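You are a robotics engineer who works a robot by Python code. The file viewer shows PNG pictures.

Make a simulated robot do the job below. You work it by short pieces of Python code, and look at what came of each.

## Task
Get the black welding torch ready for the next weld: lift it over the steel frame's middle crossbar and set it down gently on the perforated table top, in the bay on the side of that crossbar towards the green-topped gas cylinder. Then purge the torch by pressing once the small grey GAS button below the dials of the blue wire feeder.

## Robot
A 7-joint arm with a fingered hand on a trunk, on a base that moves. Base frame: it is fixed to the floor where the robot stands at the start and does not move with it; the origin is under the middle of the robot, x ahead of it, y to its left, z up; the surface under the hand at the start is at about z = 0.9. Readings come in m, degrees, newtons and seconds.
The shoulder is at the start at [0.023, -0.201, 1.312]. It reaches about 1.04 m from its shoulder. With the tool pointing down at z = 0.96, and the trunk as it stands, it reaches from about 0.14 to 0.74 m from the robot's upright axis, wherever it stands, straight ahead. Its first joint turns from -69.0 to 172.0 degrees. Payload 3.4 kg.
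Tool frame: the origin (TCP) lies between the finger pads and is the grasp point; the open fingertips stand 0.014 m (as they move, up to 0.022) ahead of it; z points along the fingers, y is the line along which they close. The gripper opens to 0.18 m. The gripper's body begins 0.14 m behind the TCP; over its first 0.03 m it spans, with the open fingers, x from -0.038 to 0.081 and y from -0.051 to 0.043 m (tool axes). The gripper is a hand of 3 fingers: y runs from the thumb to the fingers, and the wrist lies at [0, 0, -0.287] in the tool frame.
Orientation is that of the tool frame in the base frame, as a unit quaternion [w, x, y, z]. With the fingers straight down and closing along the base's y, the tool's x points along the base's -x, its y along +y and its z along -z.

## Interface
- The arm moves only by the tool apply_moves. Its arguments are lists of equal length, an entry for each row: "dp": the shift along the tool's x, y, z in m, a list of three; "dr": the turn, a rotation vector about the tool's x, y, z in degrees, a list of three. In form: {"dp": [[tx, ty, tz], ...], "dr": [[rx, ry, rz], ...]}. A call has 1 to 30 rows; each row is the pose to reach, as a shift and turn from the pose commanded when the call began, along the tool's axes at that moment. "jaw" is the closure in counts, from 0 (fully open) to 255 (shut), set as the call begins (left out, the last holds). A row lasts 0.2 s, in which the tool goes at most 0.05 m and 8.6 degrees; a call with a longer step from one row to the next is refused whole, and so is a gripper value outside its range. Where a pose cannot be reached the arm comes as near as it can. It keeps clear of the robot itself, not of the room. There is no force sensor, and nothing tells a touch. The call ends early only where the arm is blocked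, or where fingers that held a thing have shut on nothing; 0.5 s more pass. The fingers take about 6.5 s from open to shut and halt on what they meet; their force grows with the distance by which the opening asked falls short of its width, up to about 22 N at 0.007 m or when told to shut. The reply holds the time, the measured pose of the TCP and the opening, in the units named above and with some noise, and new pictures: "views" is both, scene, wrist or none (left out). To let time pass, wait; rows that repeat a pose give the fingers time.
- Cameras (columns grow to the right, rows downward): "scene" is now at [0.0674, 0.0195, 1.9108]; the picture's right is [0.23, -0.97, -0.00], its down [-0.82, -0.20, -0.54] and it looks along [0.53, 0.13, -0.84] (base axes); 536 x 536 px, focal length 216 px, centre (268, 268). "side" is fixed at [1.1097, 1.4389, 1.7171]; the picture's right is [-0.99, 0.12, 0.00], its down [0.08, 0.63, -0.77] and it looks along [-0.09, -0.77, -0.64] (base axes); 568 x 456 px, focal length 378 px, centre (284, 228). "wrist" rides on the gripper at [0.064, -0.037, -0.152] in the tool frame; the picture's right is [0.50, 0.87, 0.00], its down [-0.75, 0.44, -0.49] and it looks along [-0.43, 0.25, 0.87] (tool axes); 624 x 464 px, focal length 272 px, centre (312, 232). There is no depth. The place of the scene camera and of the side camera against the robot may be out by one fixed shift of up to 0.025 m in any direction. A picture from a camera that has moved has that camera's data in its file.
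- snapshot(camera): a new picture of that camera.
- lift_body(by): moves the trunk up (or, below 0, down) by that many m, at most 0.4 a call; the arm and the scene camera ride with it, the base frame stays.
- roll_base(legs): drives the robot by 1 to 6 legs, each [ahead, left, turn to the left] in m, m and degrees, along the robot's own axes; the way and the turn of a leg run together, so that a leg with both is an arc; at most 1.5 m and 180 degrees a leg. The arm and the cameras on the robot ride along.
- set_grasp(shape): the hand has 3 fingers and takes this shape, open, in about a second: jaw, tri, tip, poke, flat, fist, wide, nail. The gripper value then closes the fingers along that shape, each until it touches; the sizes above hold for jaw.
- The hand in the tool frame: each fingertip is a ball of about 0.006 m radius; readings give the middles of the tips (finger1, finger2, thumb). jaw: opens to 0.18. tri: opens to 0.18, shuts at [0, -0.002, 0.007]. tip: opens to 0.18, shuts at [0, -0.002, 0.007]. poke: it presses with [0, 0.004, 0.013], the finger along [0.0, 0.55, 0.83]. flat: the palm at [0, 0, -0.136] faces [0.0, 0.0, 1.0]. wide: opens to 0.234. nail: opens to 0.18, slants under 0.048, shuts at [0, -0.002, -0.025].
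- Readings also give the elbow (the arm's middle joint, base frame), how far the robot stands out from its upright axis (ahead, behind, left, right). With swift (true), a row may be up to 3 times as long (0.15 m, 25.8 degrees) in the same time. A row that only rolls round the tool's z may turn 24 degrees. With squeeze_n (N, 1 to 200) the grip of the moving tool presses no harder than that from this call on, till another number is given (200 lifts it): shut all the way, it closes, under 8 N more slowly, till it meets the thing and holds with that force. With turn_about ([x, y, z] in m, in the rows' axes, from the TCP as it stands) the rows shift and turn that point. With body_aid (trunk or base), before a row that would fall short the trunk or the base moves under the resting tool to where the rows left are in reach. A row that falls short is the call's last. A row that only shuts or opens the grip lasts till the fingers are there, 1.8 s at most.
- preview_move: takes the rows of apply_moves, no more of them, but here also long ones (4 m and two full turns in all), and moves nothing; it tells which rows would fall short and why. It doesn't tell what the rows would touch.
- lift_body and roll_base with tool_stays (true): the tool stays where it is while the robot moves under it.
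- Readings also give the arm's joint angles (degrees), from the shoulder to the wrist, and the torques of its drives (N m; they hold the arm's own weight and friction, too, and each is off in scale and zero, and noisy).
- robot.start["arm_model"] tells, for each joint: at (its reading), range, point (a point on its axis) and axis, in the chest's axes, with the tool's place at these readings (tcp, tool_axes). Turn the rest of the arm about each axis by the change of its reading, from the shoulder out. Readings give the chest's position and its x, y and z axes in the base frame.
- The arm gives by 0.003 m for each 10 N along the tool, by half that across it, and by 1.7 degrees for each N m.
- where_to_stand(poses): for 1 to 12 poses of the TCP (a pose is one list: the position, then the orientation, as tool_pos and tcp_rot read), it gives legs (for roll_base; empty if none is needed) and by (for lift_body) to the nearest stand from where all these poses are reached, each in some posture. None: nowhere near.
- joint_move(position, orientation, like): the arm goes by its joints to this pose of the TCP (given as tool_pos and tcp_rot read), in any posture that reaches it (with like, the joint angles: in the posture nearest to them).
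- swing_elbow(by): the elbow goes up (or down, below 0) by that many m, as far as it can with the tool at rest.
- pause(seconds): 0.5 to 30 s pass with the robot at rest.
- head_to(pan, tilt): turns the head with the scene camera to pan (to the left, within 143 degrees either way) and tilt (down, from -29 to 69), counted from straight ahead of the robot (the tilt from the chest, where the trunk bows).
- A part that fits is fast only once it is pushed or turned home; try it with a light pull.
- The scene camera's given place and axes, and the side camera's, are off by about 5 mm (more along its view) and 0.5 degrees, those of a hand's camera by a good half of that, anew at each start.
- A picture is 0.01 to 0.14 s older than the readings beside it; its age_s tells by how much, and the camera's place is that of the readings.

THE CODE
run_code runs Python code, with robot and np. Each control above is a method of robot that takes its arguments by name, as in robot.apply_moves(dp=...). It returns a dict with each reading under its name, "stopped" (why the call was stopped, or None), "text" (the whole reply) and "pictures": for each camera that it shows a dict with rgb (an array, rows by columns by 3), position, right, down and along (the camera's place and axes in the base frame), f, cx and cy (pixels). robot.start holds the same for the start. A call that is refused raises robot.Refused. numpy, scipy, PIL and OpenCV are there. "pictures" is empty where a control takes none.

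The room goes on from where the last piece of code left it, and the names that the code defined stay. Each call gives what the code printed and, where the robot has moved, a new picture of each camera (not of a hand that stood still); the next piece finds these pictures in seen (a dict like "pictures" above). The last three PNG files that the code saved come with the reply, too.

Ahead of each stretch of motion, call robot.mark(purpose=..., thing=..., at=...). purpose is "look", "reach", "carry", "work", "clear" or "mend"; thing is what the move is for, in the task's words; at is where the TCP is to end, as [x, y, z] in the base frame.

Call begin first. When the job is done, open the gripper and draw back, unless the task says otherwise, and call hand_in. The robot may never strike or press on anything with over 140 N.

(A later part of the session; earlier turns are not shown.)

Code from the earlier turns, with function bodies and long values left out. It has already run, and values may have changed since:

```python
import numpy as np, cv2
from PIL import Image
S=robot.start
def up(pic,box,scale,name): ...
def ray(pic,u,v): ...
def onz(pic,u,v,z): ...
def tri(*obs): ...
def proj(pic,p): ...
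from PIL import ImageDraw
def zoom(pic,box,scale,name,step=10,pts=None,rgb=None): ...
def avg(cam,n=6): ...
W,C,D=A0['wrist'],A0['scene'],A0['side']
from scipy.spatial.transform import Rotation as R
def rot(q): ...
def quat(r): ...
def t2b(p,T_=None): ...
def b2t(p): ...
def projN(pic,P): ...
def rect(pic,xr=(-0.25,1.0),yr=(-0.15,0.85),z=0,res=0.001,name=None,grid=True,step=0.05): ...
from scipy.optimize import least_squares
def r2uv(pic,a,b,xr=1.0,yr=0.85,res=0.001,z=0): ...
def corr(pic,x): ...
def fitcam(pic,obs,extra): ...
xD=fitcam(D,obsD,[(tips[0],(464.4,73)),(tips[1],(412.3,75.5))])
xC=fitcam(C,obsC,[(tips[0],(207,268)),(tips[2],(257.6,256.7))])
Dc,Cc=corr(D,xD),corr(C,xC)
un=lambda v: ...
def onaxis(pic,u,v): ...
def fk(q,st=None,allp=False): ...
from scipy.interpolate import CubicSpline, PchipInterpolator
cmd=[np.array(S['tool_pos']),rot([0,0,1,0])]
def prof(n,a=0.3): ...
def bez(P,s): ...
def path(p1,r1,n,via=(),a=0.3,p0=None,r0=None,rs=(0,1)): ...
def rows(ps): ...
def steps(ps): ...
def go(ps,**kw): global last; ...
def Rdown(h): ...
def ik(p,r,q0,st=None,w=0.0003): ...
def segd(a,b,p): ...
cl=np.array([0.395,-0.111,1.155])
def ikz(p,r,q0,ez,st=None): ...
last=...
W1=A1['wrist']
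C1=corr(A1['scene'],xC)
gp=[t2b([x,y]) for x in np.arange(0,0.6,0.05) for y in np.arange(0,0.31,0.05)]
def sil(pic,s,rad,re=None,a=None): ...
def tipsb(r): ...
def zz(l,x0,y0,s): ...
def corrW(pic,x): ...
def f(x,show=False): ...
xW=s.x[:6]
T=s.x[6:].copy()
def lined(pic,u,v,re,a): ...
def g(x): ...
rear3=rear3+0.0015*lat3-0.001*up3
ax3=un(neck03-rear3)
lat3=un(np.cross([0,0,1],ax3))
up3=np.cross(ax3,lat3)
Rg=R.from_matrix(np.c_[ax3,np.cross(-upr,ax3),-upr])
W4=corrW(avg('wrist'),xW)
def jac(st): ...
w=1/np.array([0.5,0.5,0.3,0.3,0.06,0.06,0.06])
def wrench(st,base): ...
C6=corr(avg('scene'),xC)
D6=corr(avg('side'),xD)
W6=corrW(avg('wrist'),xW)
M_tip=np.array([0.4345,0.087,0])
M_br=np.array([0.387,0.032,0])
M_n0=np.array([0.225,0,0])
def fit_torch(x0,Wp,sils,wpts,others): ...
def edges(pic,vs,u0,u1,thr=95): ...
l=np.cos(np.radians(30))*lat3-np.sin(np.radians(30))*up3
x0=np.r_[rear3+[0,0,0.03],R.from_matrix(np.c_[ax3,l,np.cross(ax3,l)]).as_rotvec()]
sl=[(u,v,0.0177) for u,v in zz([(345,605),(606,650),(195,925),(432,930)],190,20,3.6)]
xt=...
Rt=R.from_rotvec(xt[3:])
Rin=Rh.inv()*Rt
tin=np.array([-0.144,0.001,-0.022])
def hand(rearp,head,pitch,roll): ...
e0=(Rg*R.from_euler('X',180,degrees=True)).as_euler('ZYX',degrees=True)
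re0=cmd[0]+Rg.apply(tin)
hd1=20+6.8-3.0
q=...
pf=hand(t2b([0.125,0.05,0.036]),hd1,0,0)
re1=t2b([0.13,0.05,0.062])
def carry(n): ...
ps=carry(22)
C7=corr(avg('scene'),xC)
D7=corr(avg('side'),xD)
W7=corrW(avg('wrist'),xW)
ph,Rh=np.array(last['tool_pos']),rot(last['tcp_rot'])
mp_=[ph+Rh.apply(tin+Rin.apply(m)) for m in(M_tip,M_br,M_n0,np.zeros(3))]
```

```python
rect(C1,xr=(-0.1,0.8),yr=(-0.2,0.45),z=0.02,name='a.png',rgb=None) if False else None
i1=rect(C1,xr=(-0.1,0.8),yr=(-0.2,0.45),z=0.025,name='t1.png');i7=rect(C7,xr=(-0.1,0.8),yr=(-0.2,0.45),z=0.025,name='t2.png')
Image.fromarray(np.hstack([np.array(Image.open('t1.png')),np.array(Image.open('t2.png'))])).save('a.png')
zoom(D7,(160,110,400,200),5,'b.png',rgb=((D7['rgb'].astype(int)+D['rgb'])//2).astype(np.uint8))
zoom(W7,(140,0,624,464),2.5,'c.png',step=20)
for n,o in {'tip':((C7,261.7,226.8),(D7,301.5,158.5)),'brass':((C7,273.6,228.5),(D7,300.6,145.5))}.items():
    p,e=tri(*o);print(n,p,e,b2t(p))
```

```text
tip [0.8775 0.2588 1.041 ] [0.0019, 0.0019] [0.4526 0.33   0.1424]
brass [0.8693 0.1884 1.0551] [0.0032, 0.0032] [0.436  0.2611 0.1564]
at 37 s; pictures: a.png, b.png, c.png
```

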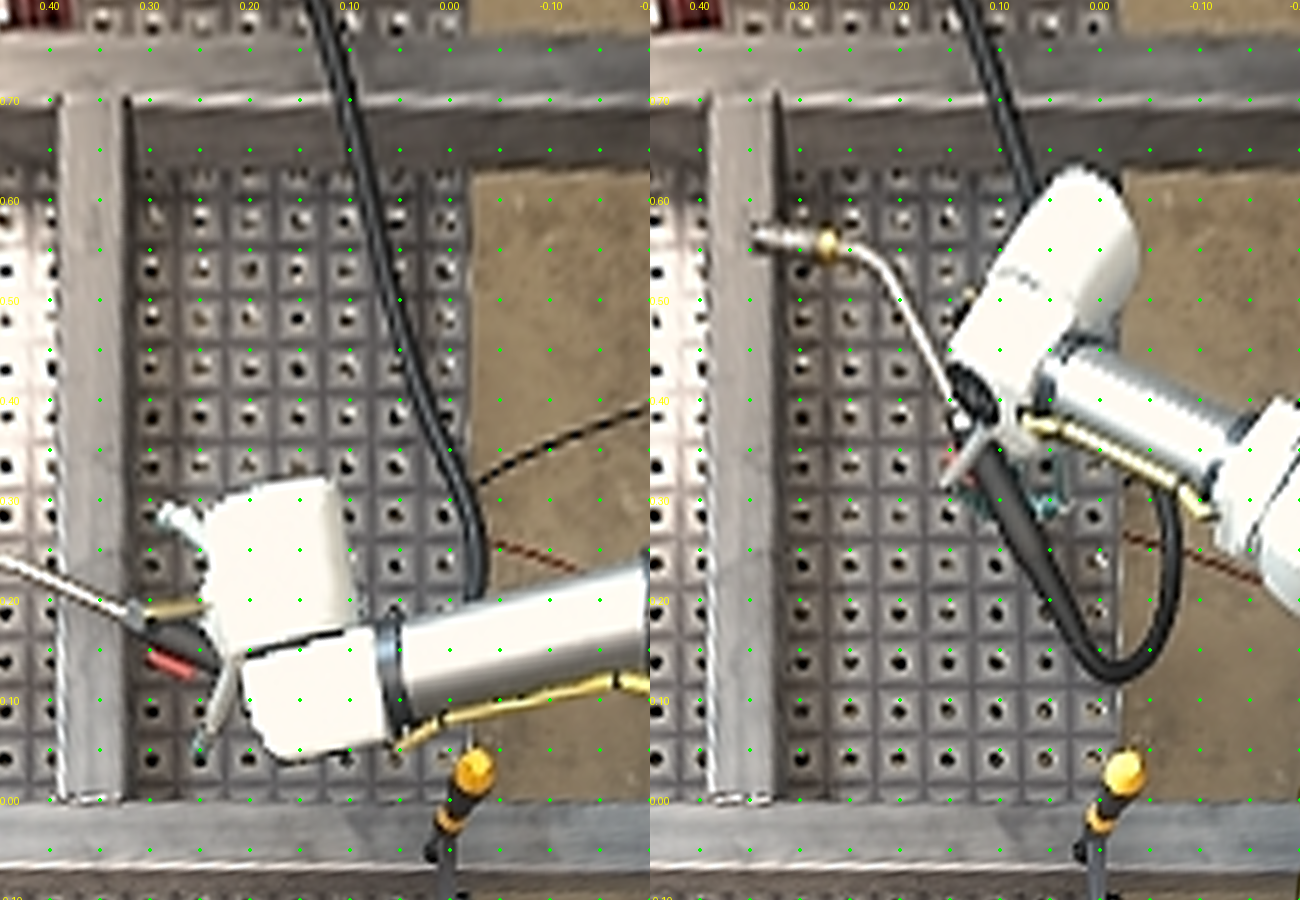

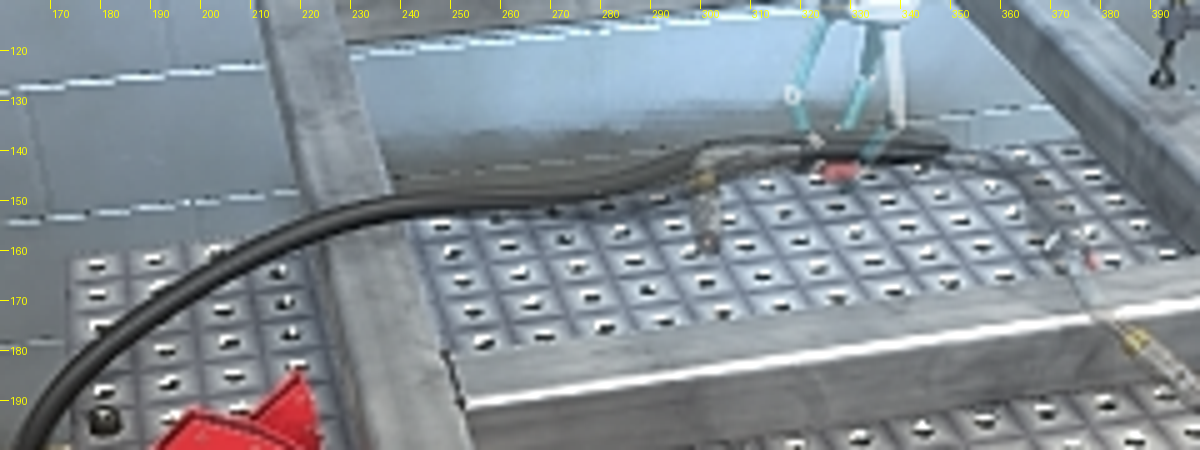

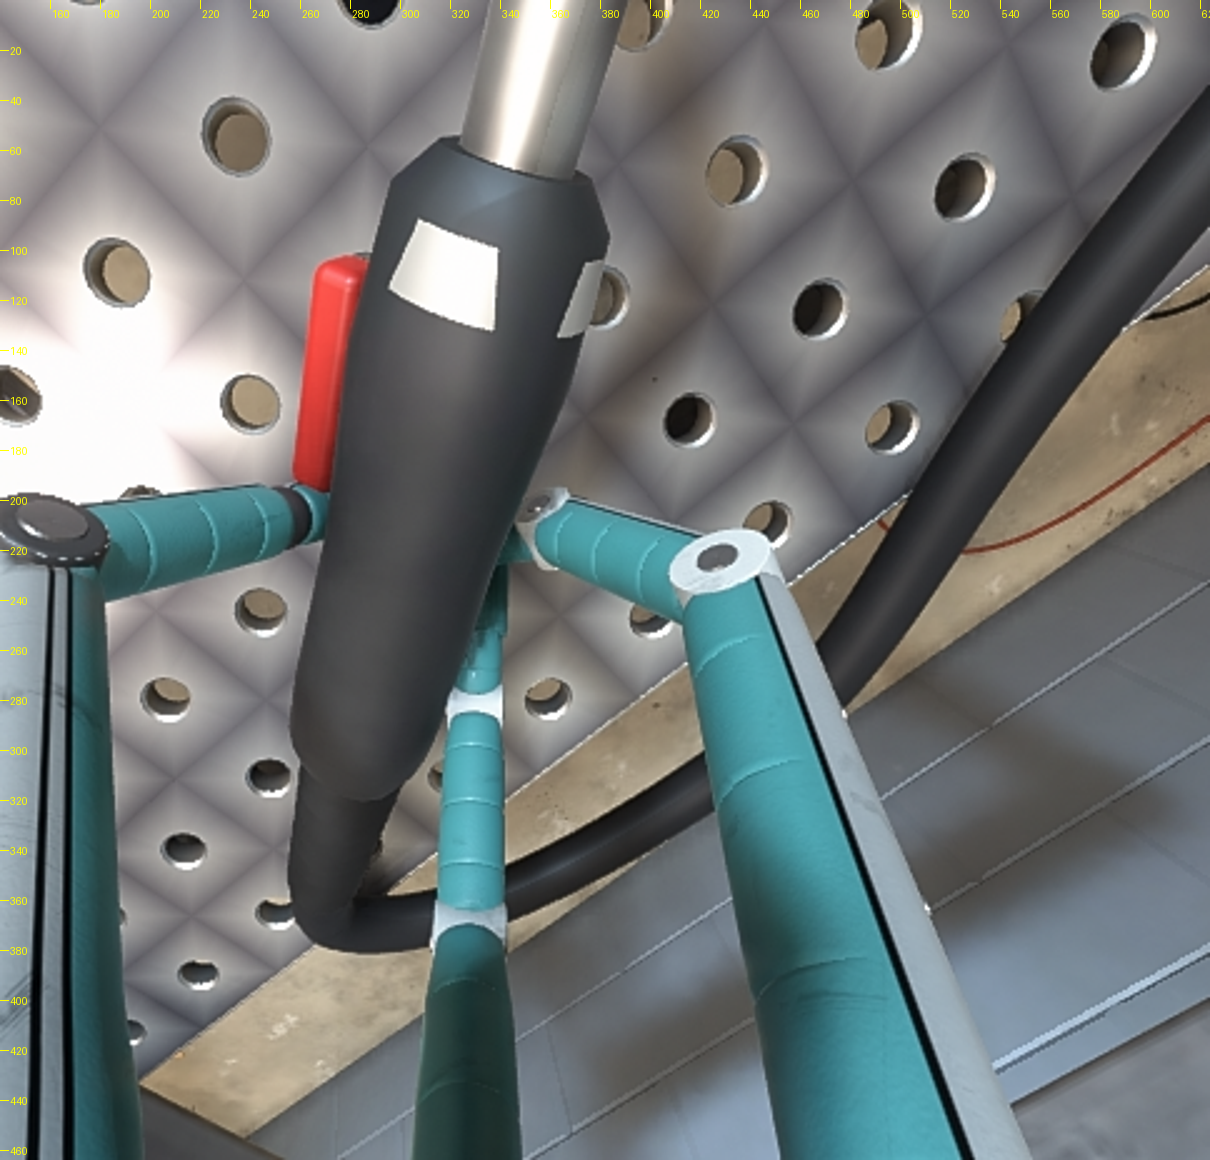

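```python
r=robot.pause(seconds=0.5);last=r;print(r['text'])
data=[([115.4,-17.8,-65.2,60.5,103.9,-115.2,-3.3],[20.77,6.01,6.9,-1.58,-0.66,-0.11,-0.08]),
([115.0,19.6,-109.8,125.6,77.4,-66.0,123.7],[20.77,0.92,8.81,-3.39,-0.87,-0.16,-0.01]),
([101.6,14.0,-118.0,113.2,63.1,-59.9,123.9],[22.25,0.65,8.79,-1.7,-0.97,-0.01,-0.03]),
([106.3,13.8,-113.1,108.7,76.9,-63.1,121.0],[22.87,1.46,8.87,-2.11,-0.98,-0.06,-0.02]),
([104.7,16.2,-114.1,112.5,75.0,-57.5,110.3],[22.59,0.77,9.09,-1.71,-0.95,0.07,-0.11]),
([99.2,13.1,-117.2,107.3,69.9,-54.6,111.1],[23.05,1.27,8.96,-1.17,-0.92,0.08,-0.03])]
def mz(q):
    p,r_,Jp=fk(q,S,True);return np.array([Jp[3][2],Jp[5][2],p[2],Jp[4][2]])
def reg(q):
    q=np.array(q,float);A=np.zeros((7,4))
    for i in range(7):
        d=q.copy();d[i]+=0.05;A[i]=9.81*(mz(d)-mz(q))/np.radians(0.05)
    return np.c_[A,np.eye(7)]
A=np.vstack([reg(q)*w[:,None] for q,t in data]+[np.c_[np.zeros((7,4)),np.diag(w)*0.7]]);b=np.r_[np.concatenate([np.array(t)*w for q,t in data]),np.zeros(7)]
mm=np.linalg.lstsq(A,b,rcond=None)[0];print(mm,np.array([reg(q)@mm-t for q,t in data]).round(2))
def wr(st): return wrench(st,reg(st['joint angles'])@mm)
print('wrench',wr(last))
W8=corrW(avg('wrist'),xW);print('image change',np.abs(W8['rgb'].astype(int)-W7['rgb']).mean())
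sl=[(u,v,0.0177) for u,v in zz([(331,480),(528,500),(298,670),(452,700)],140,0,2.5)]
ph,Rh=np.array(last['tool_pos']),rot(last['tcp_rot'])
xt=fit_torch(np.r_[ph+Rh.apply(tin),(Rh*Rin).as_rotvec()],W7,sl,[(M_n0,348,65,3)],[(C7,M_tip,261.7,226.8),(D7,M_tip,301.5,158.5),(C7,M_br,273.6,228.5),(D7,M_br,300.6,145.5)])
Rt=R.from_rotvec(xt[3:]);print(b2t(xt[:3]),Rt.as_euler('ZYX',degrees=True),'tip',b2t(xt[:3]+Rt.apply(M_tip)))
tin=Rh.inv().apply(xt[:3]-ph);Rin=Rh.inv()*Rt
print(tin,Rin.apply([1,0,0]),Rin.apply([0,1,0]),tin+Rin.apply([0.145,0,0]))
```

```text
t: 37.5
tool_pos: [0.726, 0.003, 0.9591]
tcp_rot: [-0.014, 0.975, 0.212, 0.072]
width: 0.0198
shape: jaw
fingertips: [[-0.0041, -0.0012, 0.003], [0.0008, 0.0107, 0.0002], [0.0003, -0.0169, 0.0045]]
joint angles: [97.0, 10.1, -112.6, 69.2, 98.9, -65.4, 122.8]
joint torques: [32.24, 1.98, 9.17, -3.97, -0.63, -0.86, 0.6]
elbow: [0.4055, -0.2393, 1.3403]
trunk travel left (down, up): [-0.418, 0.124]
robot x, y, heading: [0.0008, 0.0018, 0.1]
stands out: [0.774, 0.255, 0.237, 0.325]
chest position: [0.0106, -0.0017, 1.3099]
chest axes: [[0.9999, 0.0, -0.016], [0.0, 1.0, 0.0015], [0.016, -0.0015, 0.9999]]
head pan, tilt: [13.6, 57.1]
[ 1.3493  0.813   0.3434  3.1081  0.2798  0.1875  0.1544 -0.3774 -0.0014
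 -0.0729 -0.0432] [[-0.49  0.26 -0.32  0.45 -0.02  0.04  0.04]
 [-0.41  0.09 -0.19  0.49 -0.12  0.09 -0.03]
 [ 0.35  0.21  0.12  0.19  0.03 -0.06 -0.01]
 [ 0.14 -0.27  0.19 -0.31  0.03  0.03 -0.02]
 [ 0.08  0.13  0.04 -0.28  0.04 -0.02  0.07]
 [ 0.2  -0.51  0.08 -0.35  0.04 -0.04 -0.01]]
wrench [ 2.1336  1.8899 -8.6809  0.0611 -0.6138  0.6235]
image change 4.13328336833186
res [-0.8 -0.6  0.7  0.4 -0.3 -0.4  0.9 -0.7  0.4 -0.2  1.5 -0.3  0.6  1.3]
[0.1496 0.0205 0.0437] [ 42.2185 -18.9801 -30.4986] tip [0.4527 0.328  0.1433]
[-0.1397  0.0328 -0.0036] [ 0.9389 -0.2864 -0.191 ] [-0.1733 -0.8726  0.4567] [-0.0036 -0.0087 -0.0313]
at 38 s; pictures: scene, wrist, side
```

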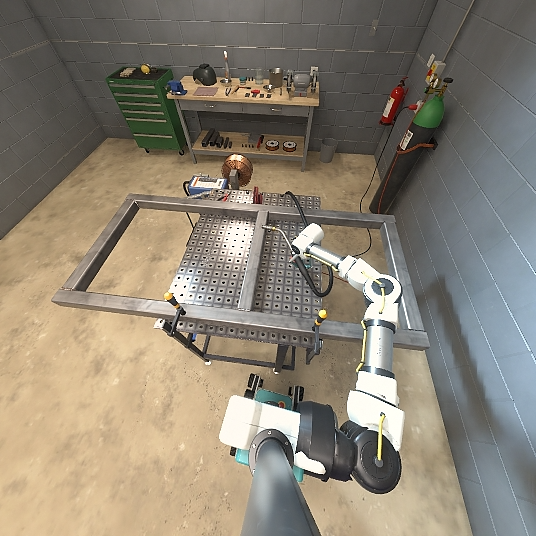

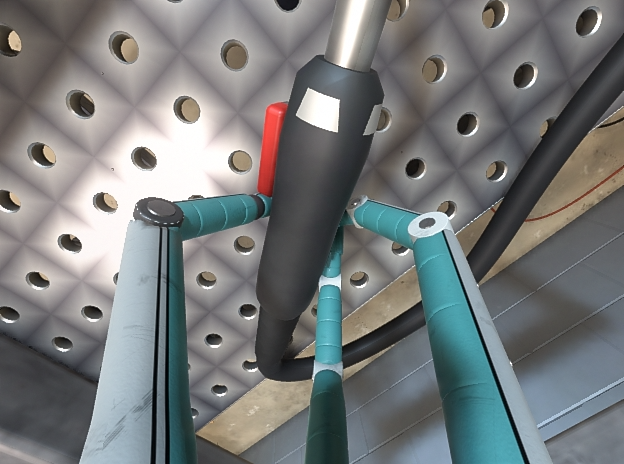

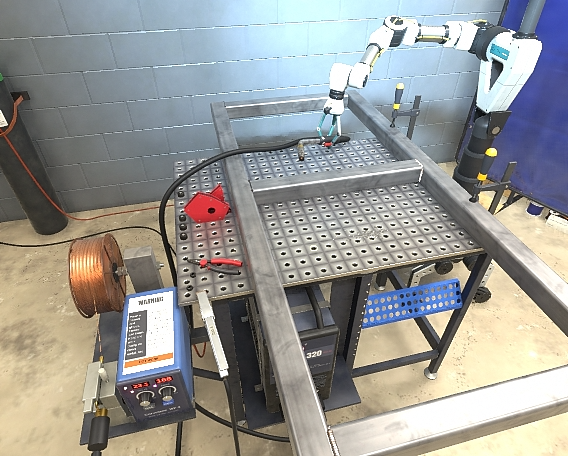

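```python
def polyd(P,poly):
    poly=np.array(poly,float);a=poly[:-1];b=poly[1:];out=[]
    for p in P:
        t=np.clip(((p-a)*(b-a)).sum(1)/((b-a)**2).sum(1),0,1);out.append(np.linalg.norm(a+t[:,None]*(b-a)-p,axis=1).min())
    return np.array(out)
def match(pa,uvs,others):
    out=[]
    for u,v in uvs:
        zs=np.linspace(0.86,1.02,161);P=np.array([onz(pa,u,v,z) for z in zs])
        e=sum(polyd(projN(pb,P),poly)**2 for pb,poly in others);i=e.argmin();out.append(np.r_[b2t(P[i]),e[i]**.5])
    return np.array(out)
d0=zz([(70,440),(100,370),(160,305),(250,245),(340,205),(420,190),(520,190),(600,190),(660,177),(720,157),(770,142),(830,137),(900,142),(970,153),(1000,170)],150,110,4.6)
c0=[tuple(projN(C1,t2b([0.8-b/1000,0.45-a/1000,0.025]))[0]) for a,b in [(317,0),(333,50),(347,100),(358,150),(370,200),(382,250),(394,300),(408,350),(427,400),(450,450),(470,500),(478,550),(474,595)]]
cab0=match(C1,c0,[(Dc,d0)]);print(cab0)
w0=zz([(105,840),(125,700),(190,560),(260,460),(340,410),(420,402),(490,430),(550,472)],70,0,6)
w1=zz([(420,890),(396,950),(410,1010),(470,1060),(560,1097),(680,1118),(780,1113),(880,1080),(1000,1015),(1100,965),(1200,930)],150,20,4)
cab0b=match(corrW(W,xW),w0,[(Dc,d0),(corrW(W1,xW),w1)]);print(cab0b)
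c7=zz([(560,705),(585,752),(612,787),(650,802),(690,785),(720,735),(732,670),(728,610),(708,570)],240,195,8)
w7=zz([(340,810),(325,870),(335,915),(380,925),(440,915),(520,890),(600,845),(700,785),(780,730),(840,665),(920,540),(1000,420),(1100,280),(1210,150)],140,0,2.5)
cab7=match(C7,c7,[(W7,w7)]);print(cab7)
zoom(D7,(200,120,370,180),7,'b.png')
```

```text
[[ 0.723   0.1366  0.0894  0.0331]
 [ 0.6796  0.1214  0.0864  0.0476]
 [ 0.6382  0.1078  0.0814  0.0887]
 [ 0.6025  0.0964  0.0704  0.0221]
 [ 0.5657  0.0837  0.0594  0.0355]
 [ 0.5288  0.0707  0.0474  0.074 ]
 [ 0.4897  0.0575  0.0364  0.1011]
 [ 0.4487  0.0422  0.0264  0.0133]
 [ 0.4044  0.0221  0.0194  0.0455]
 [ 0.3571 -0.0018  0.0154  0.0277]
 [ 0.308  -0.0224  0.0134  0.0639]
 [ 0.2561 -0.0301  0.0154  0.0665]
 [ 0.2101 -0.0258  0.0164  0.0032]]
[[ 0.2546 -0.0322  0.0154  0.2768]
 [ 0.205  -0.0285  0.0134  0.2287]
 [ 0.1536 -0.0126  0.0104  0.5968]
 [ 0.1166  0.0032  0.0054  2.0696]
 [ 0.0916  0.0277  0.0104  2.0682]
 [ 0.0789  0.0525  0.0154  0.6262]
 [ 0.0779  0.0734  0.0164  1.1586]
 [ 0.0807  0.0954  0.0244  0.7057]]
[[ 0.1816  0.043   0.0414  2.0098]
 [ 0.1595  0.0234  0.0224  0.0804]
 [ 0.1383  0.0052  0.0184  0.0774]
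 [ 0.1321 -0.0196  0.0154  0.2148]
 [ 0.1512 -0.047   0.0084  0.1115]
 [ 0.1942 -0.0691  0.0024  0.0638]
 [ 0.2484 -0.08   -0.0016  0.0459]
 [ 0.294  -0.0777  0.0034  0.1068]
 [ 0.3171 -0.0616  0.0164  0.1615]]
at 38 s; pictures: b.png
```

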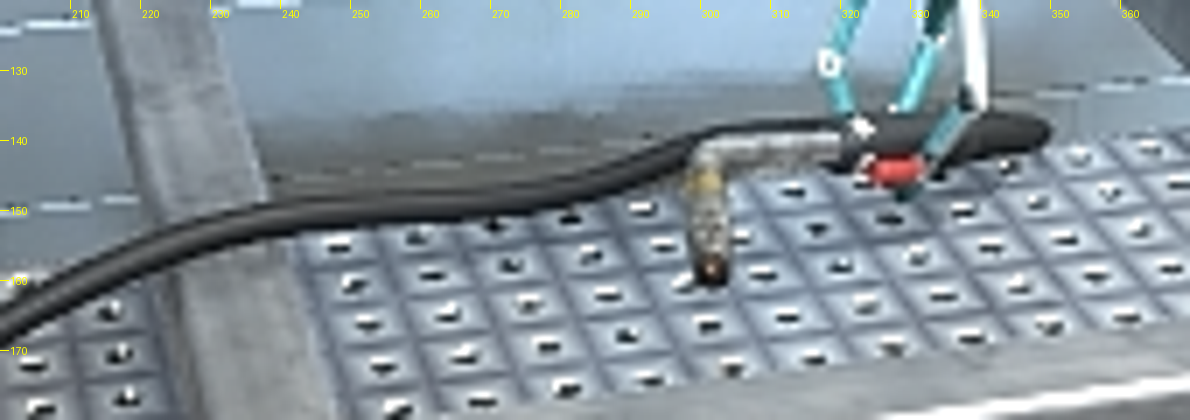

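```python
from scipy.optimize import minimize
pl=np.vstack([cab0[1:,:2],[[0.154,-0.012],[0.117,0.007],[0.092,0.029],[0.079,0.052],[0.076,0.073],[0.081,0.096]]])
sN=np.r_[0,np.cumsum(np.linalg.norm(np.diff(pl,axis=0),axis=1))];N=20
cs=CubicSpline(sN,pl);nd=cs(np.linspace(0,sN[-1],N+1));ls=np.linalg.norm(np.diff(nd,axis=0),axis=1)
th0=np.unwrap(np.arctan2(*np.diff(nd,axis=0).T[::-1]));hend0=np.radians(72-360)
def elast(xr,yr,hd,rest,k0=0,x0=None):
    he=np.radians(hd-360);kr=rest*np.diff(np.r_[th0[k0:],hend0]);l_=ls[k0+1:]
    E=lambda t:0.5*np.sum((np.diff(np.r_[th0[k0],t,he])-kr)**2)/ls[0]
    def dE(t):
        m=(np.diff(np.r_[th0[k0],t,he])-kr)/ls[0];return m[:-1]-m[1:]
    c=lambda t:nd[k0+1]+np.array([l_@np.cos(t),l_@np.sin(t)])-[xr,yr]
    dc=lambda t:np.array([-l_*np.sin(t),l_*np.cos(t)])
    s_=minimize(E,th0[k0+1:] if x0 is None else x0,jac=dE,constraints=dict(type='eq',fun=c,jac=dc),method='SLSQP',options=dict(maxiter=500,ftol=1e-10))
    t=s_.x;lam=np.linalg.lstsq(dc(t).T,dE(t),rcond=None)[0];M=-((he-t[-1])-kr[-1])/ls[0]
    P=np.vstack([nd[:k0+2],nd[k0+1]+np.cumsum(np.c_[l_*np.cos(t),l_*np.sin(t)],0)])
    return P,-lam,M,t
I=Image.new('RGB',(500,750),'white');d=ImageDraw.Draw(I);px=lambda P:[((0.3-p[1])*1000,(0.75-p[0])*1000) for p in P]
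d.line(px(nd),fill='grey',width=2)
for x_,y_ in px(cab7): d.ellipse([x_-4,y_-4,x_+4,y_+4],fill='black')
for (rest,k0),col in zip([(0,0),(1,0),(0,6),(1,6)],['red','blue','orange','green']):
    P,F,M,t=elast(0.1496,0.0205,35.4,rest,k0);d.line(px(P),fill=col,width=2)
    rr=np.array([0.1496,0.0205])-b2t(ph)[:2];Mg=M+rr[0]*F[1]-rr[1]*F[0];EI=0.6/Mg
    P2,F2,M2,_=elast(0.096,0.092,79.6,rest,k0);rr=np.array([0.096,0.092])-[0.132,0.232]
    print(rest,k0,'EI',round(EI,3),'F',F*EI,'at lift',F2*EI,round((M2+rr[0]*F2[1]-rr[1]*F2[0])*EI,2))
    for xr,yr,hd in[(0.07,0.02,24),(0.11,0.02,24),(0.15,0.02,24),(0.19,0.02,24),(0.25,0.02,24),(0.11,-0.03,31),(0.15,-0.03,31),(0.19,-0.03,31),(0.25,-0.03,31),(0.19,0.06,18.5)]:
        P,F,M,_=elast(xr,yr,hd,rest,k0,t);rr=-0.17*np.array([np.cos(np.radians(hd)),np.sin(np.radians(hd))])
        print('   ',xr,yr,hd,(F*EI).round(1),round((M+rr[0]*F[1]-rr[1]*F[0])*EI,2),'loop',P[:,1].min().round(3))
I.save('a.png')
```

```text
0 0 EI 0.049 F [1.7654 2.101 ] at lift [0.2695 0.9328] 0.4
    0.07 0.02 24 [9.4 3.9] 1.41 loop -0.062
    0.11 0.02 24 [4.8 2.9] 0.92 loop -0.086
    0.15 0.02 24 [2.6 2.4] 0.63 loop -0.105
    0.19 0.02 24 [1.3 2.2] 0.43 loop -0.123
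    0.25 0.02 24 [0.  1.9] 0.21 loop -0.143
    0.11 -0.03 31 [5.1 3.6] 1.01 loop -0.122
    0.15 -0.03 31 [2.6 2.8] 0.68 loop -0.142
    0.19 -0.03 31 [1.2 2.4] 0.46 loop -0.158
    0.25 -0.03 31 [-0.1  2. ] 0.23 loop -0.18
    0.19 0.06 18.5 [1.4 2. ] 0.43 loop -0.092
1 0 EI 0.184 F [1.7781 2.5836] at lift [-3.8104 -0.7871] -1.01
    0.07 0.02 24 [34.3 11. ] 3.91 loop -0.052
    0.11 0.02 24 [13.5  6.1] 1.91 loop -0.076
    0.15 0.02 24 [4.6 3.8] 0.89 loop -0.098
    0.19 0.02 24 [-0.2  2.5] 0.27 loop -0.119
    0.25 0.02 24 [-4.5  1.2] -0.35 loop -0.146
    0.11 -0.03 31 [15.4  8.5] 2.23 loop -0.114
    0.15 -0.03 31 [5.3 4.9] 1.04 loop -0.134
    0.19 -0.03 31 [0.1 3. ] 0.34 loop -0.152
    0.25 -0.03 31 [-4.3  1.1] -0.31 loop -0.177
    0.19 0.06 18.5 [-0.1  2.3] 0.27 loop -0.092
0 6 EI 0.111 F [-0.1889  6.8047] at lift [-2.7752  3.3637] 0.23
    0.07 0.02 24 [20.3  9.6] 3.01 loop -0.062
    0.11 0.02 24 [8.3 8.2] 1.57 loop -0.082
    0.15 0.02 24 [2.1 7.7] 0.66 loop -0.099
    0.19 0.02 24 [-1.8  7.6] -0.04 loop -0.111
    0.25 0.02 24 [-5.9  8. ] -0.93 loop -0.123
    0.11 -0.03 31 [ 8.  10.2] 1.61 loop -0.119
    0.15 -0.03 31 [1.4 8.7] 0.66 loop -0.134
    0.19 -0.03 31 [-2.8  8. ] -0.04 loop -0.147
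    0.25 -0.03 31 [-7.2  7.6] -0.89 loop -0.161
    0.19 0.06 18.5 [-0.6  7.1] 0.07 loop -0.081
1 6 EI -0.554 F [  9.6326 -13.0292] at lift [19.3487 -0.0865] 4.6
    0.07 0.02 24 [-107.7  -30.6] -12.57 loop -0.053
    0.11 0.02 24 [-34.6 -21. ] -4.69 loop -0.074
    0.15 0.02 24 [ -0.5 -16.9] -0.35 loop -0.093
    0.19 0.02 24 [ 20.2 -15.1] 2.68 loop -0.108
    0.25 0.02 24 [ 41.7 -14.7] 6.25 loop -0.125
    0.11 -0.03 31 [-36.3 -30.2] -4.9 loop -0.111
    0.15 -0.03 31 [  0.2 -20.6] -0.37 loop -0.127
    0.19 -0.03 31 [ 21.9 -15.1] 2.61 loop -0.141
    0.25 -0.03 31 [ 44. -10.] 5.85 loop -0.157
    0.19 0.06 18.5 [ 16.2 -14.7] 2.24 loop -0.08
at 38 s; pictures: a.png
```

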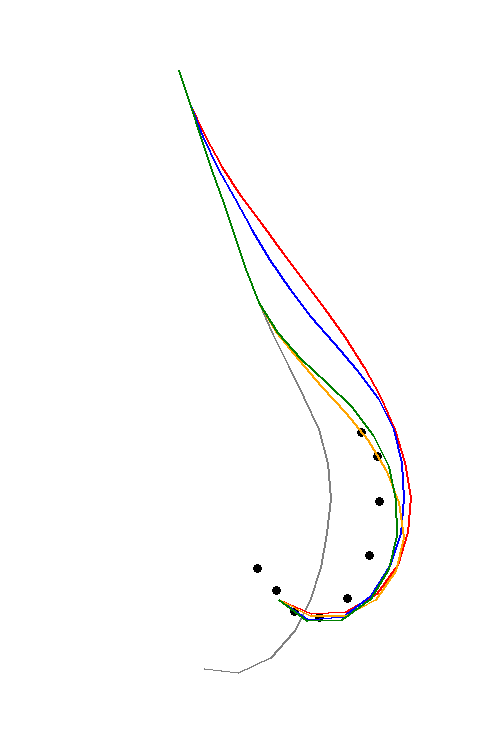

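```python
def hand_t(xr,yr,zr,hd,pitch,roll):
    Rt_=R.from_euler('ZYX',[hd+np.degrees(T[3]),-pitch,-roll],degrees=True);Rh_=Rt_*Rin.inv()
    return t2b([xr,yr,zr])-Rh_.apply(tin),Rh_
for xr in(0.17,0.19,0.22):
    pf=hand_t(xr,0.035,0.022,22,8,30)
    print(xr,pf[0],pf[1].apply([0,0,1]),b2t(pf[0]+pf[1].apply(tin+Rin.apply(M_tip))))
    print(robot.preview_move(**rows([pf]))['text'])
    print(robot.where_to_stand(poses=[pf[0].tolist()+quat(pf[1])])['text'])
zoom(C7,(150,300,350,480),6,'a.png',pts=[[0.255,0.2,0.08],[0.255,-0.2,0.08],[0,0,0]])
zoom(D7,(340,180,568,400),5,'b.png',pts=[[0.255,0.2,0.08],[0.255,-0.2,0.08]])
```

```text
0.17 [ 0.7622 -0.0082  0.9099] [-0.0273 -0.0595 -0.9979] [0.5463 0.2683 0.0394]
would fall short: row 1 (row 1: the arm is stretched; short by 0.019 m and 5.0 degrees; the last pose is in reach with the trunk moved by -0.15 m; with body_aid the robot looks for a place from which the rows are in reach)
fingertips at the last pose, as now bent (base frame): [[0.758, -0.008, 0.907], [0.765, -0.019, 0.909], [0.759, 0.008, 0.904]]
legs: [[0.0, 0.0, 30.0]]
by: -0.4
0.19 [ 0.782  -0.0058  0.9099] [-0.0273 -0.0595 -0.9979] [0.5663 0.2683 0.0394]
would fall short: row 1 (row 1: the arm is stretched; short by 0.033 m and 7.0 degrees; the last pose is in reach with the trunk moved by -0.2 m; with body_aid the robot looks for a place from which the rows are in reach)
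fingertips at the last pose, as now bent (base frame): [[0.778, -0.006, 0.907], [0.785, -0.016, 0.91], [0.778, 0.011, 0.904]]
legs: [[0.0, 0.0, 60.0]]
by: -0.1
0.22 [ 0.8118 -0.0022  0.9099] [-0.0273 -0.0595 -0.9979] [0.5963 0.2683 0.0394]
would fall short: row 1 (row 1: the arm is stretched; short by 0.055 m and 8.0 degrees; the last pose is in reach with the trunk moved by -0.35 m; with body_aid the robot looks for a place from which the rows are in reach)
fingertips at the last pose, as now bent (base frame): [[0.808, -0.002, 0.907], [0.815, -0.013, 0.91], [0.808, 0.014, 0.904]]
legs: [[0.0, 0.0, 60.0]]
by: -0.2
at 38 s; pictures: scene, wrist, side, a.png, b.png
```

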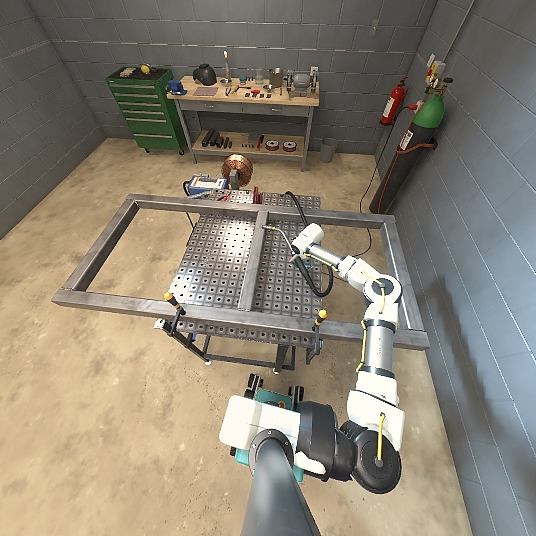

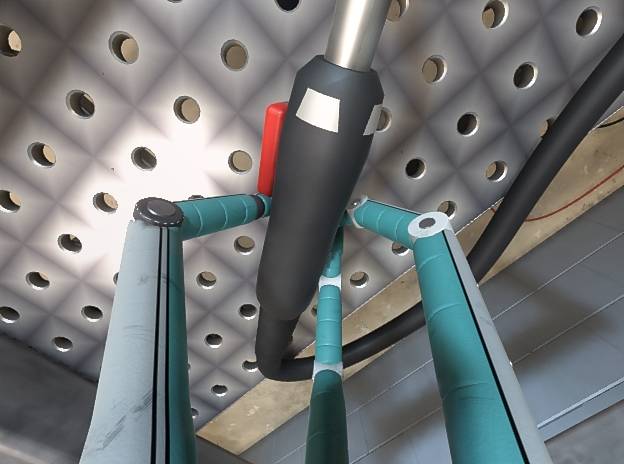

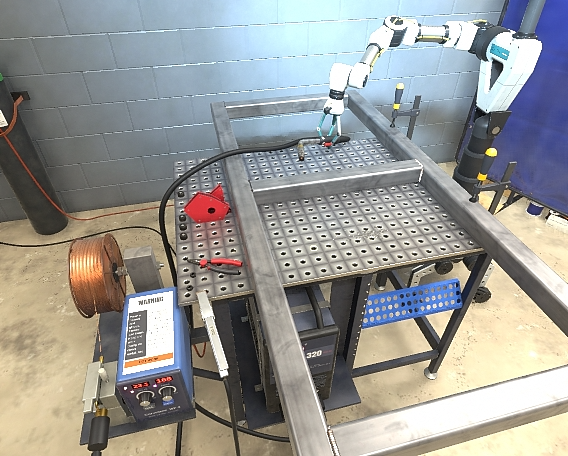

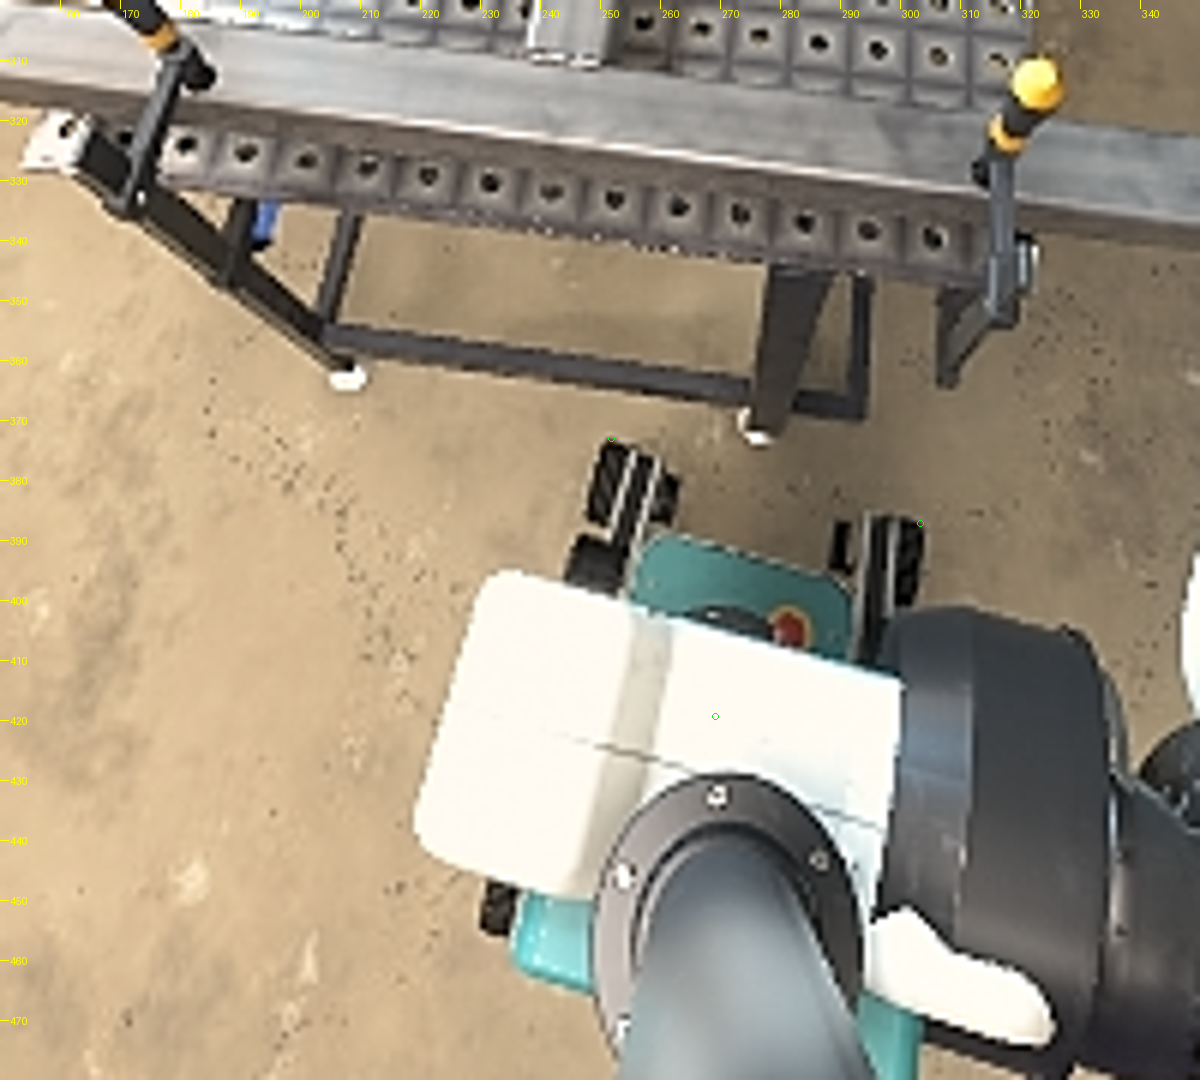

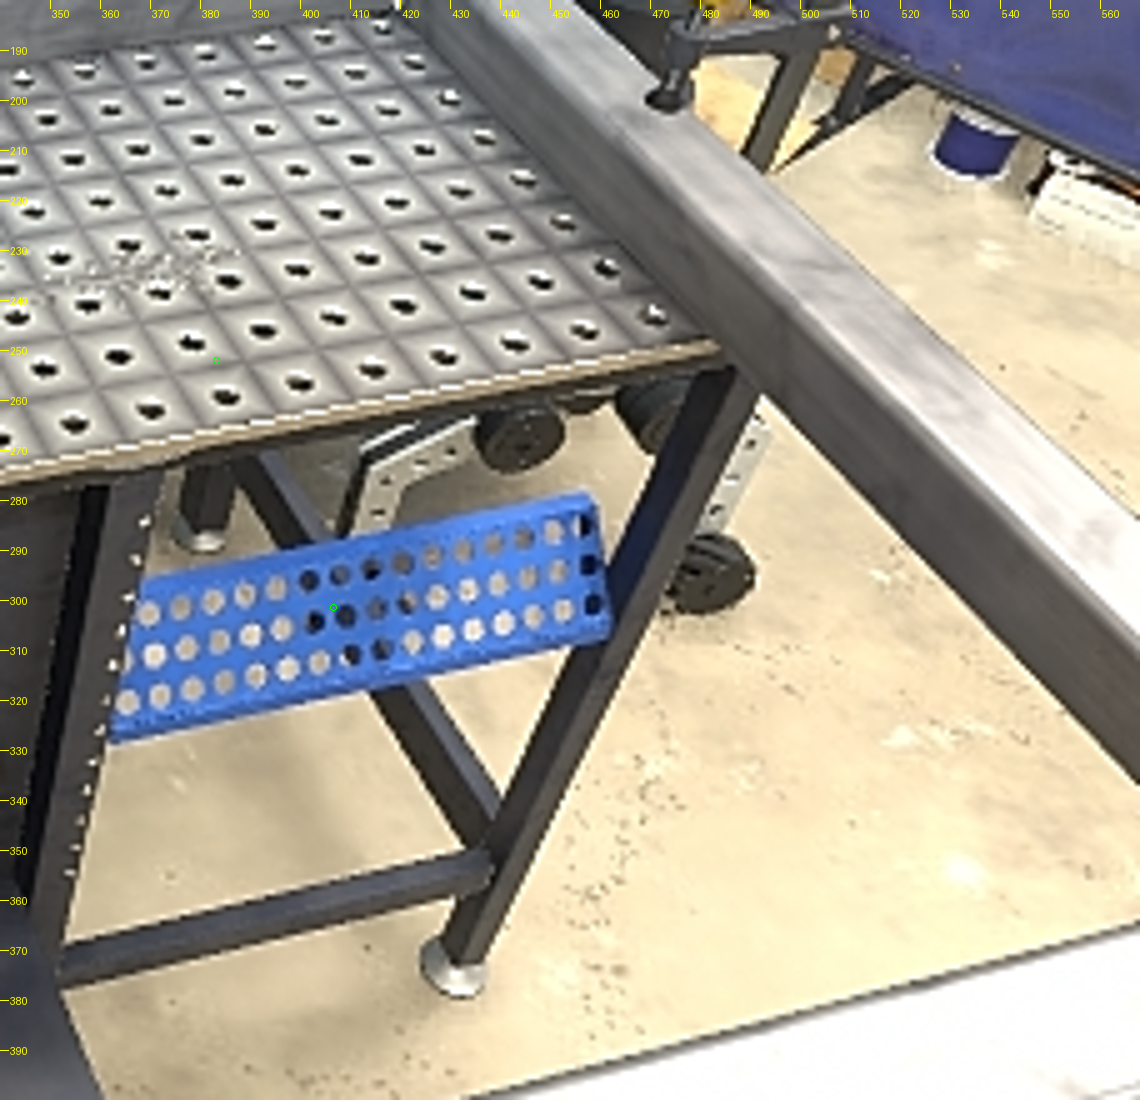

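```python
pf=hand_t(0.215,0.062,0.022,16,8,30);print(pf[0],pf[1].apply([0,0,1]))
print('foot',b2t(onz(C7,276,371.5,0.01)),'rail end',b2t(onz(C7,294,370,0.15)),b2t(onz(C7,294,370,0.2)))
robot.mark(purpose='carry',thing='black welding torch',at=pf[0].tolist())
r=robot.roll_base(legs=[[-0.006,-0.075,29]],tool_stays=True);last=r;print(r['text'],r['stopped'])
```

```text
[0.8091 0.01   0.9099] [-0.0334 -0.0563 -0.9979]
foot [-0.1287  0.1613 -0.8886] rail end [-0.1211  0.0308 -0.7486] [-0.1286  0.0353 -0.6986]
t: 42.2
tool_pos: [0.7254, 0.0043, 0.9587]
tcp_rot: [-0.013, 0.974, 0.214, 0.073]
width: 0.0198
shape: jaw
fingertips: [[-0.0047, 0.0013, 0.0036], [0.0021, 0.0131, 0.0013], [-0.0003, -0.0165, 0.0055]]
joint angles: [106.1, 43.3, -123.4, 95.9, 91.5, -62.0, 145.1]
joint torques: [26.87, -0.89, 10.37, -2.8, -0.49, -0.64, 0.61]
elbow: [0.5057, -0.3069, 1.3741]
trunk travel left (down, up): [-0.417, 0.125]
robot x, y, heading: [0.0103, -0.0753, 29.1]
stands out: [0.723, 0.29, 0.265, 0.538]
chest position: [0.0251, -0.0752, 1.3112]
chest axes: [[0.874, 0.4857, -0.0153], [-0.4857, 0.8741, 0.0049], [0.0158, 0.0031, 0.9999]]
head pan, tilt: [13.6, 57.1] None
at 42 s; pictures: scene, wrist, side
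```

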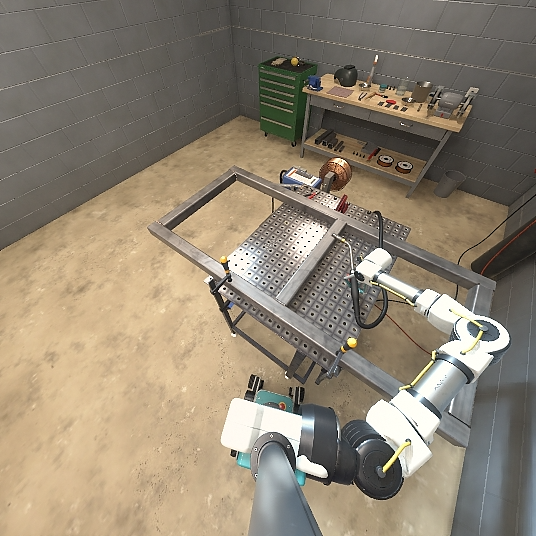

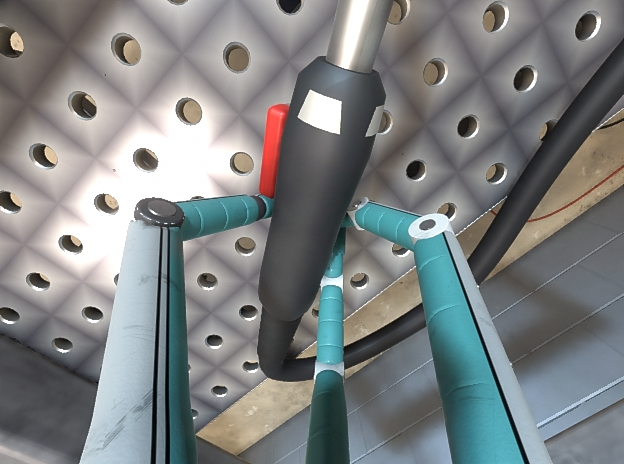

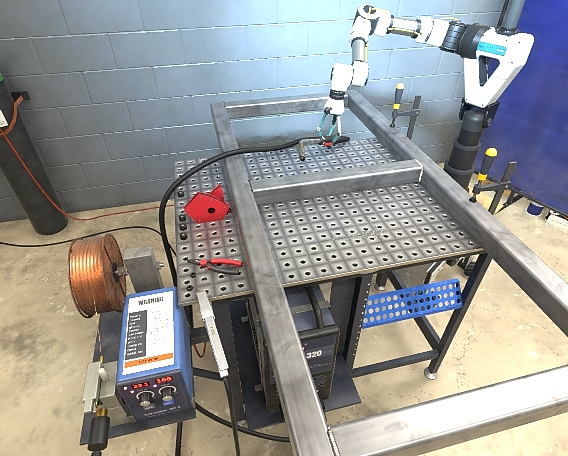

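```python
cmd[0],cmd[1]=np.array(last['tool_pos']),rot(last['tcp_rot'])
p1=pf[0]+[0,0,0.022]
ps=path(p1,pf[1],14,via=[np.r_[p1[:2]*0.8+cmd[0][:2]*0.2,cmd[0][2]]],rs=(0.1,1))
for p,r_ in ps[::2]: print(b2t(p),'tip',b2t(p+r_.apply(tin+Rin.apply(M_tip))))
t_=robot.preview_move(**rows(ps+[pf]))['text'];print(t_)
if t_.startswith('every'):
    r=go(ps);print('wrench',wr(last))
    C9=avg('scene');D9=corr(avg('side'),xD);W9=corrW(avg('wrist'),xW)
    def corrC(pic):
        M0=np.array([C[k] for k in('right','down','along')]);M=np.array([pic[k] for k in('right','down','along')]).T
        return corr(pic,np.r_[M@M0@xC[:3],M@M0@xC[3:]])
    C9c=corrC(C9)
    ph,Rh=np.array(last['tool_pos']),rot(last['tcp_rot'])
    mp_=[ph+Rh.apply(tin+Rin.apply(m)) for m in(M_tip,M_br,M_n0,np.zeros(3))]
    zoom(C9c,(280,205,420,345),8,'a.png',pts=mp_+gp);zoom(D9,(230,100,380,200),8,'b.png',pts=mp_)
    zoom(W9,(140,0,624,464),2.5,'c.png',step=20,pts=gp)
```

```text
[0.272  0.0953 0.0601] tip [0.4518 0.3303 0.1428]
[0.2843 0.0947 0.0598] tip [0.4641 0.3296 0.1425]
[0.3067 0.0936 0.0577] tip [0.5065 0.3156 0.1293]
[0.3259 0.0926 0.0534] tip [0.5449 0.2996 0.1129]
[0.3409 0.0919 0.0468] tip [0.5774 0.2822 0.0937]
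[0.3513 0.0913 0.0383] tip [0.6029 0.2642 0.0728]
[0.355  0.0911 0.0335] tip [0.6132 0.2551 0.0619]
every row is in reach
fingertips at the last pose, as now bent (base frame): [[0.804, 0.009, 0.908], [0.812, -0.003, 0.911], [0.807, 0.026, 0.905]]
t: 45.2
tool_pos: [0.8099, 0.0103, 0.9323]
tcp_rot: [0.028, 0.998, 0.051, -0.02]
width: 0.0175
shape: jaw
fingertips: [[-0.0071, 0.0014, 0.0017], [0.0038, 0.0131, 0.0014], [-0.0006, -0.014, 0.0052]]
joint angles: [92.3, 22.6, -114.8, 44.8, 107.8, -78.1, 132.6]
joint torques: [34.52, 0.62, 6.21, -5.28, -1.39, -0.69, 0.22]
elbow: [0.5073, -0.163, 1.3089]
joints allow a turn about the tool's z of: [40.0, -300.0]
trunk travel left (down, up): [-0.417, 0.125]
robot x, y, heading: [0.0103, -0.0754, 29.0]
stands out: [0.846, 0.289, 0.265, 0.407]
chest position: [0.0251, -0.073, 1.3113]
chest axes: [[0.8741, 0.4855, -0.016], [-0.4855, 0.8742, 0.0044], [0.0161, 0.0039, 0.9999]]
head pan, tilt: [13.6, 57.1]
stopped None err [0.0008 0.0003 0.0004] [-0.0814  0.2336  0.3783]
wrench [-5.3438 -1.3456 -8.8009  0.7187 -1.7462  0.3381]
at 45 s; pictures: scene, wrist, side, a.png, b.png, c.png
```

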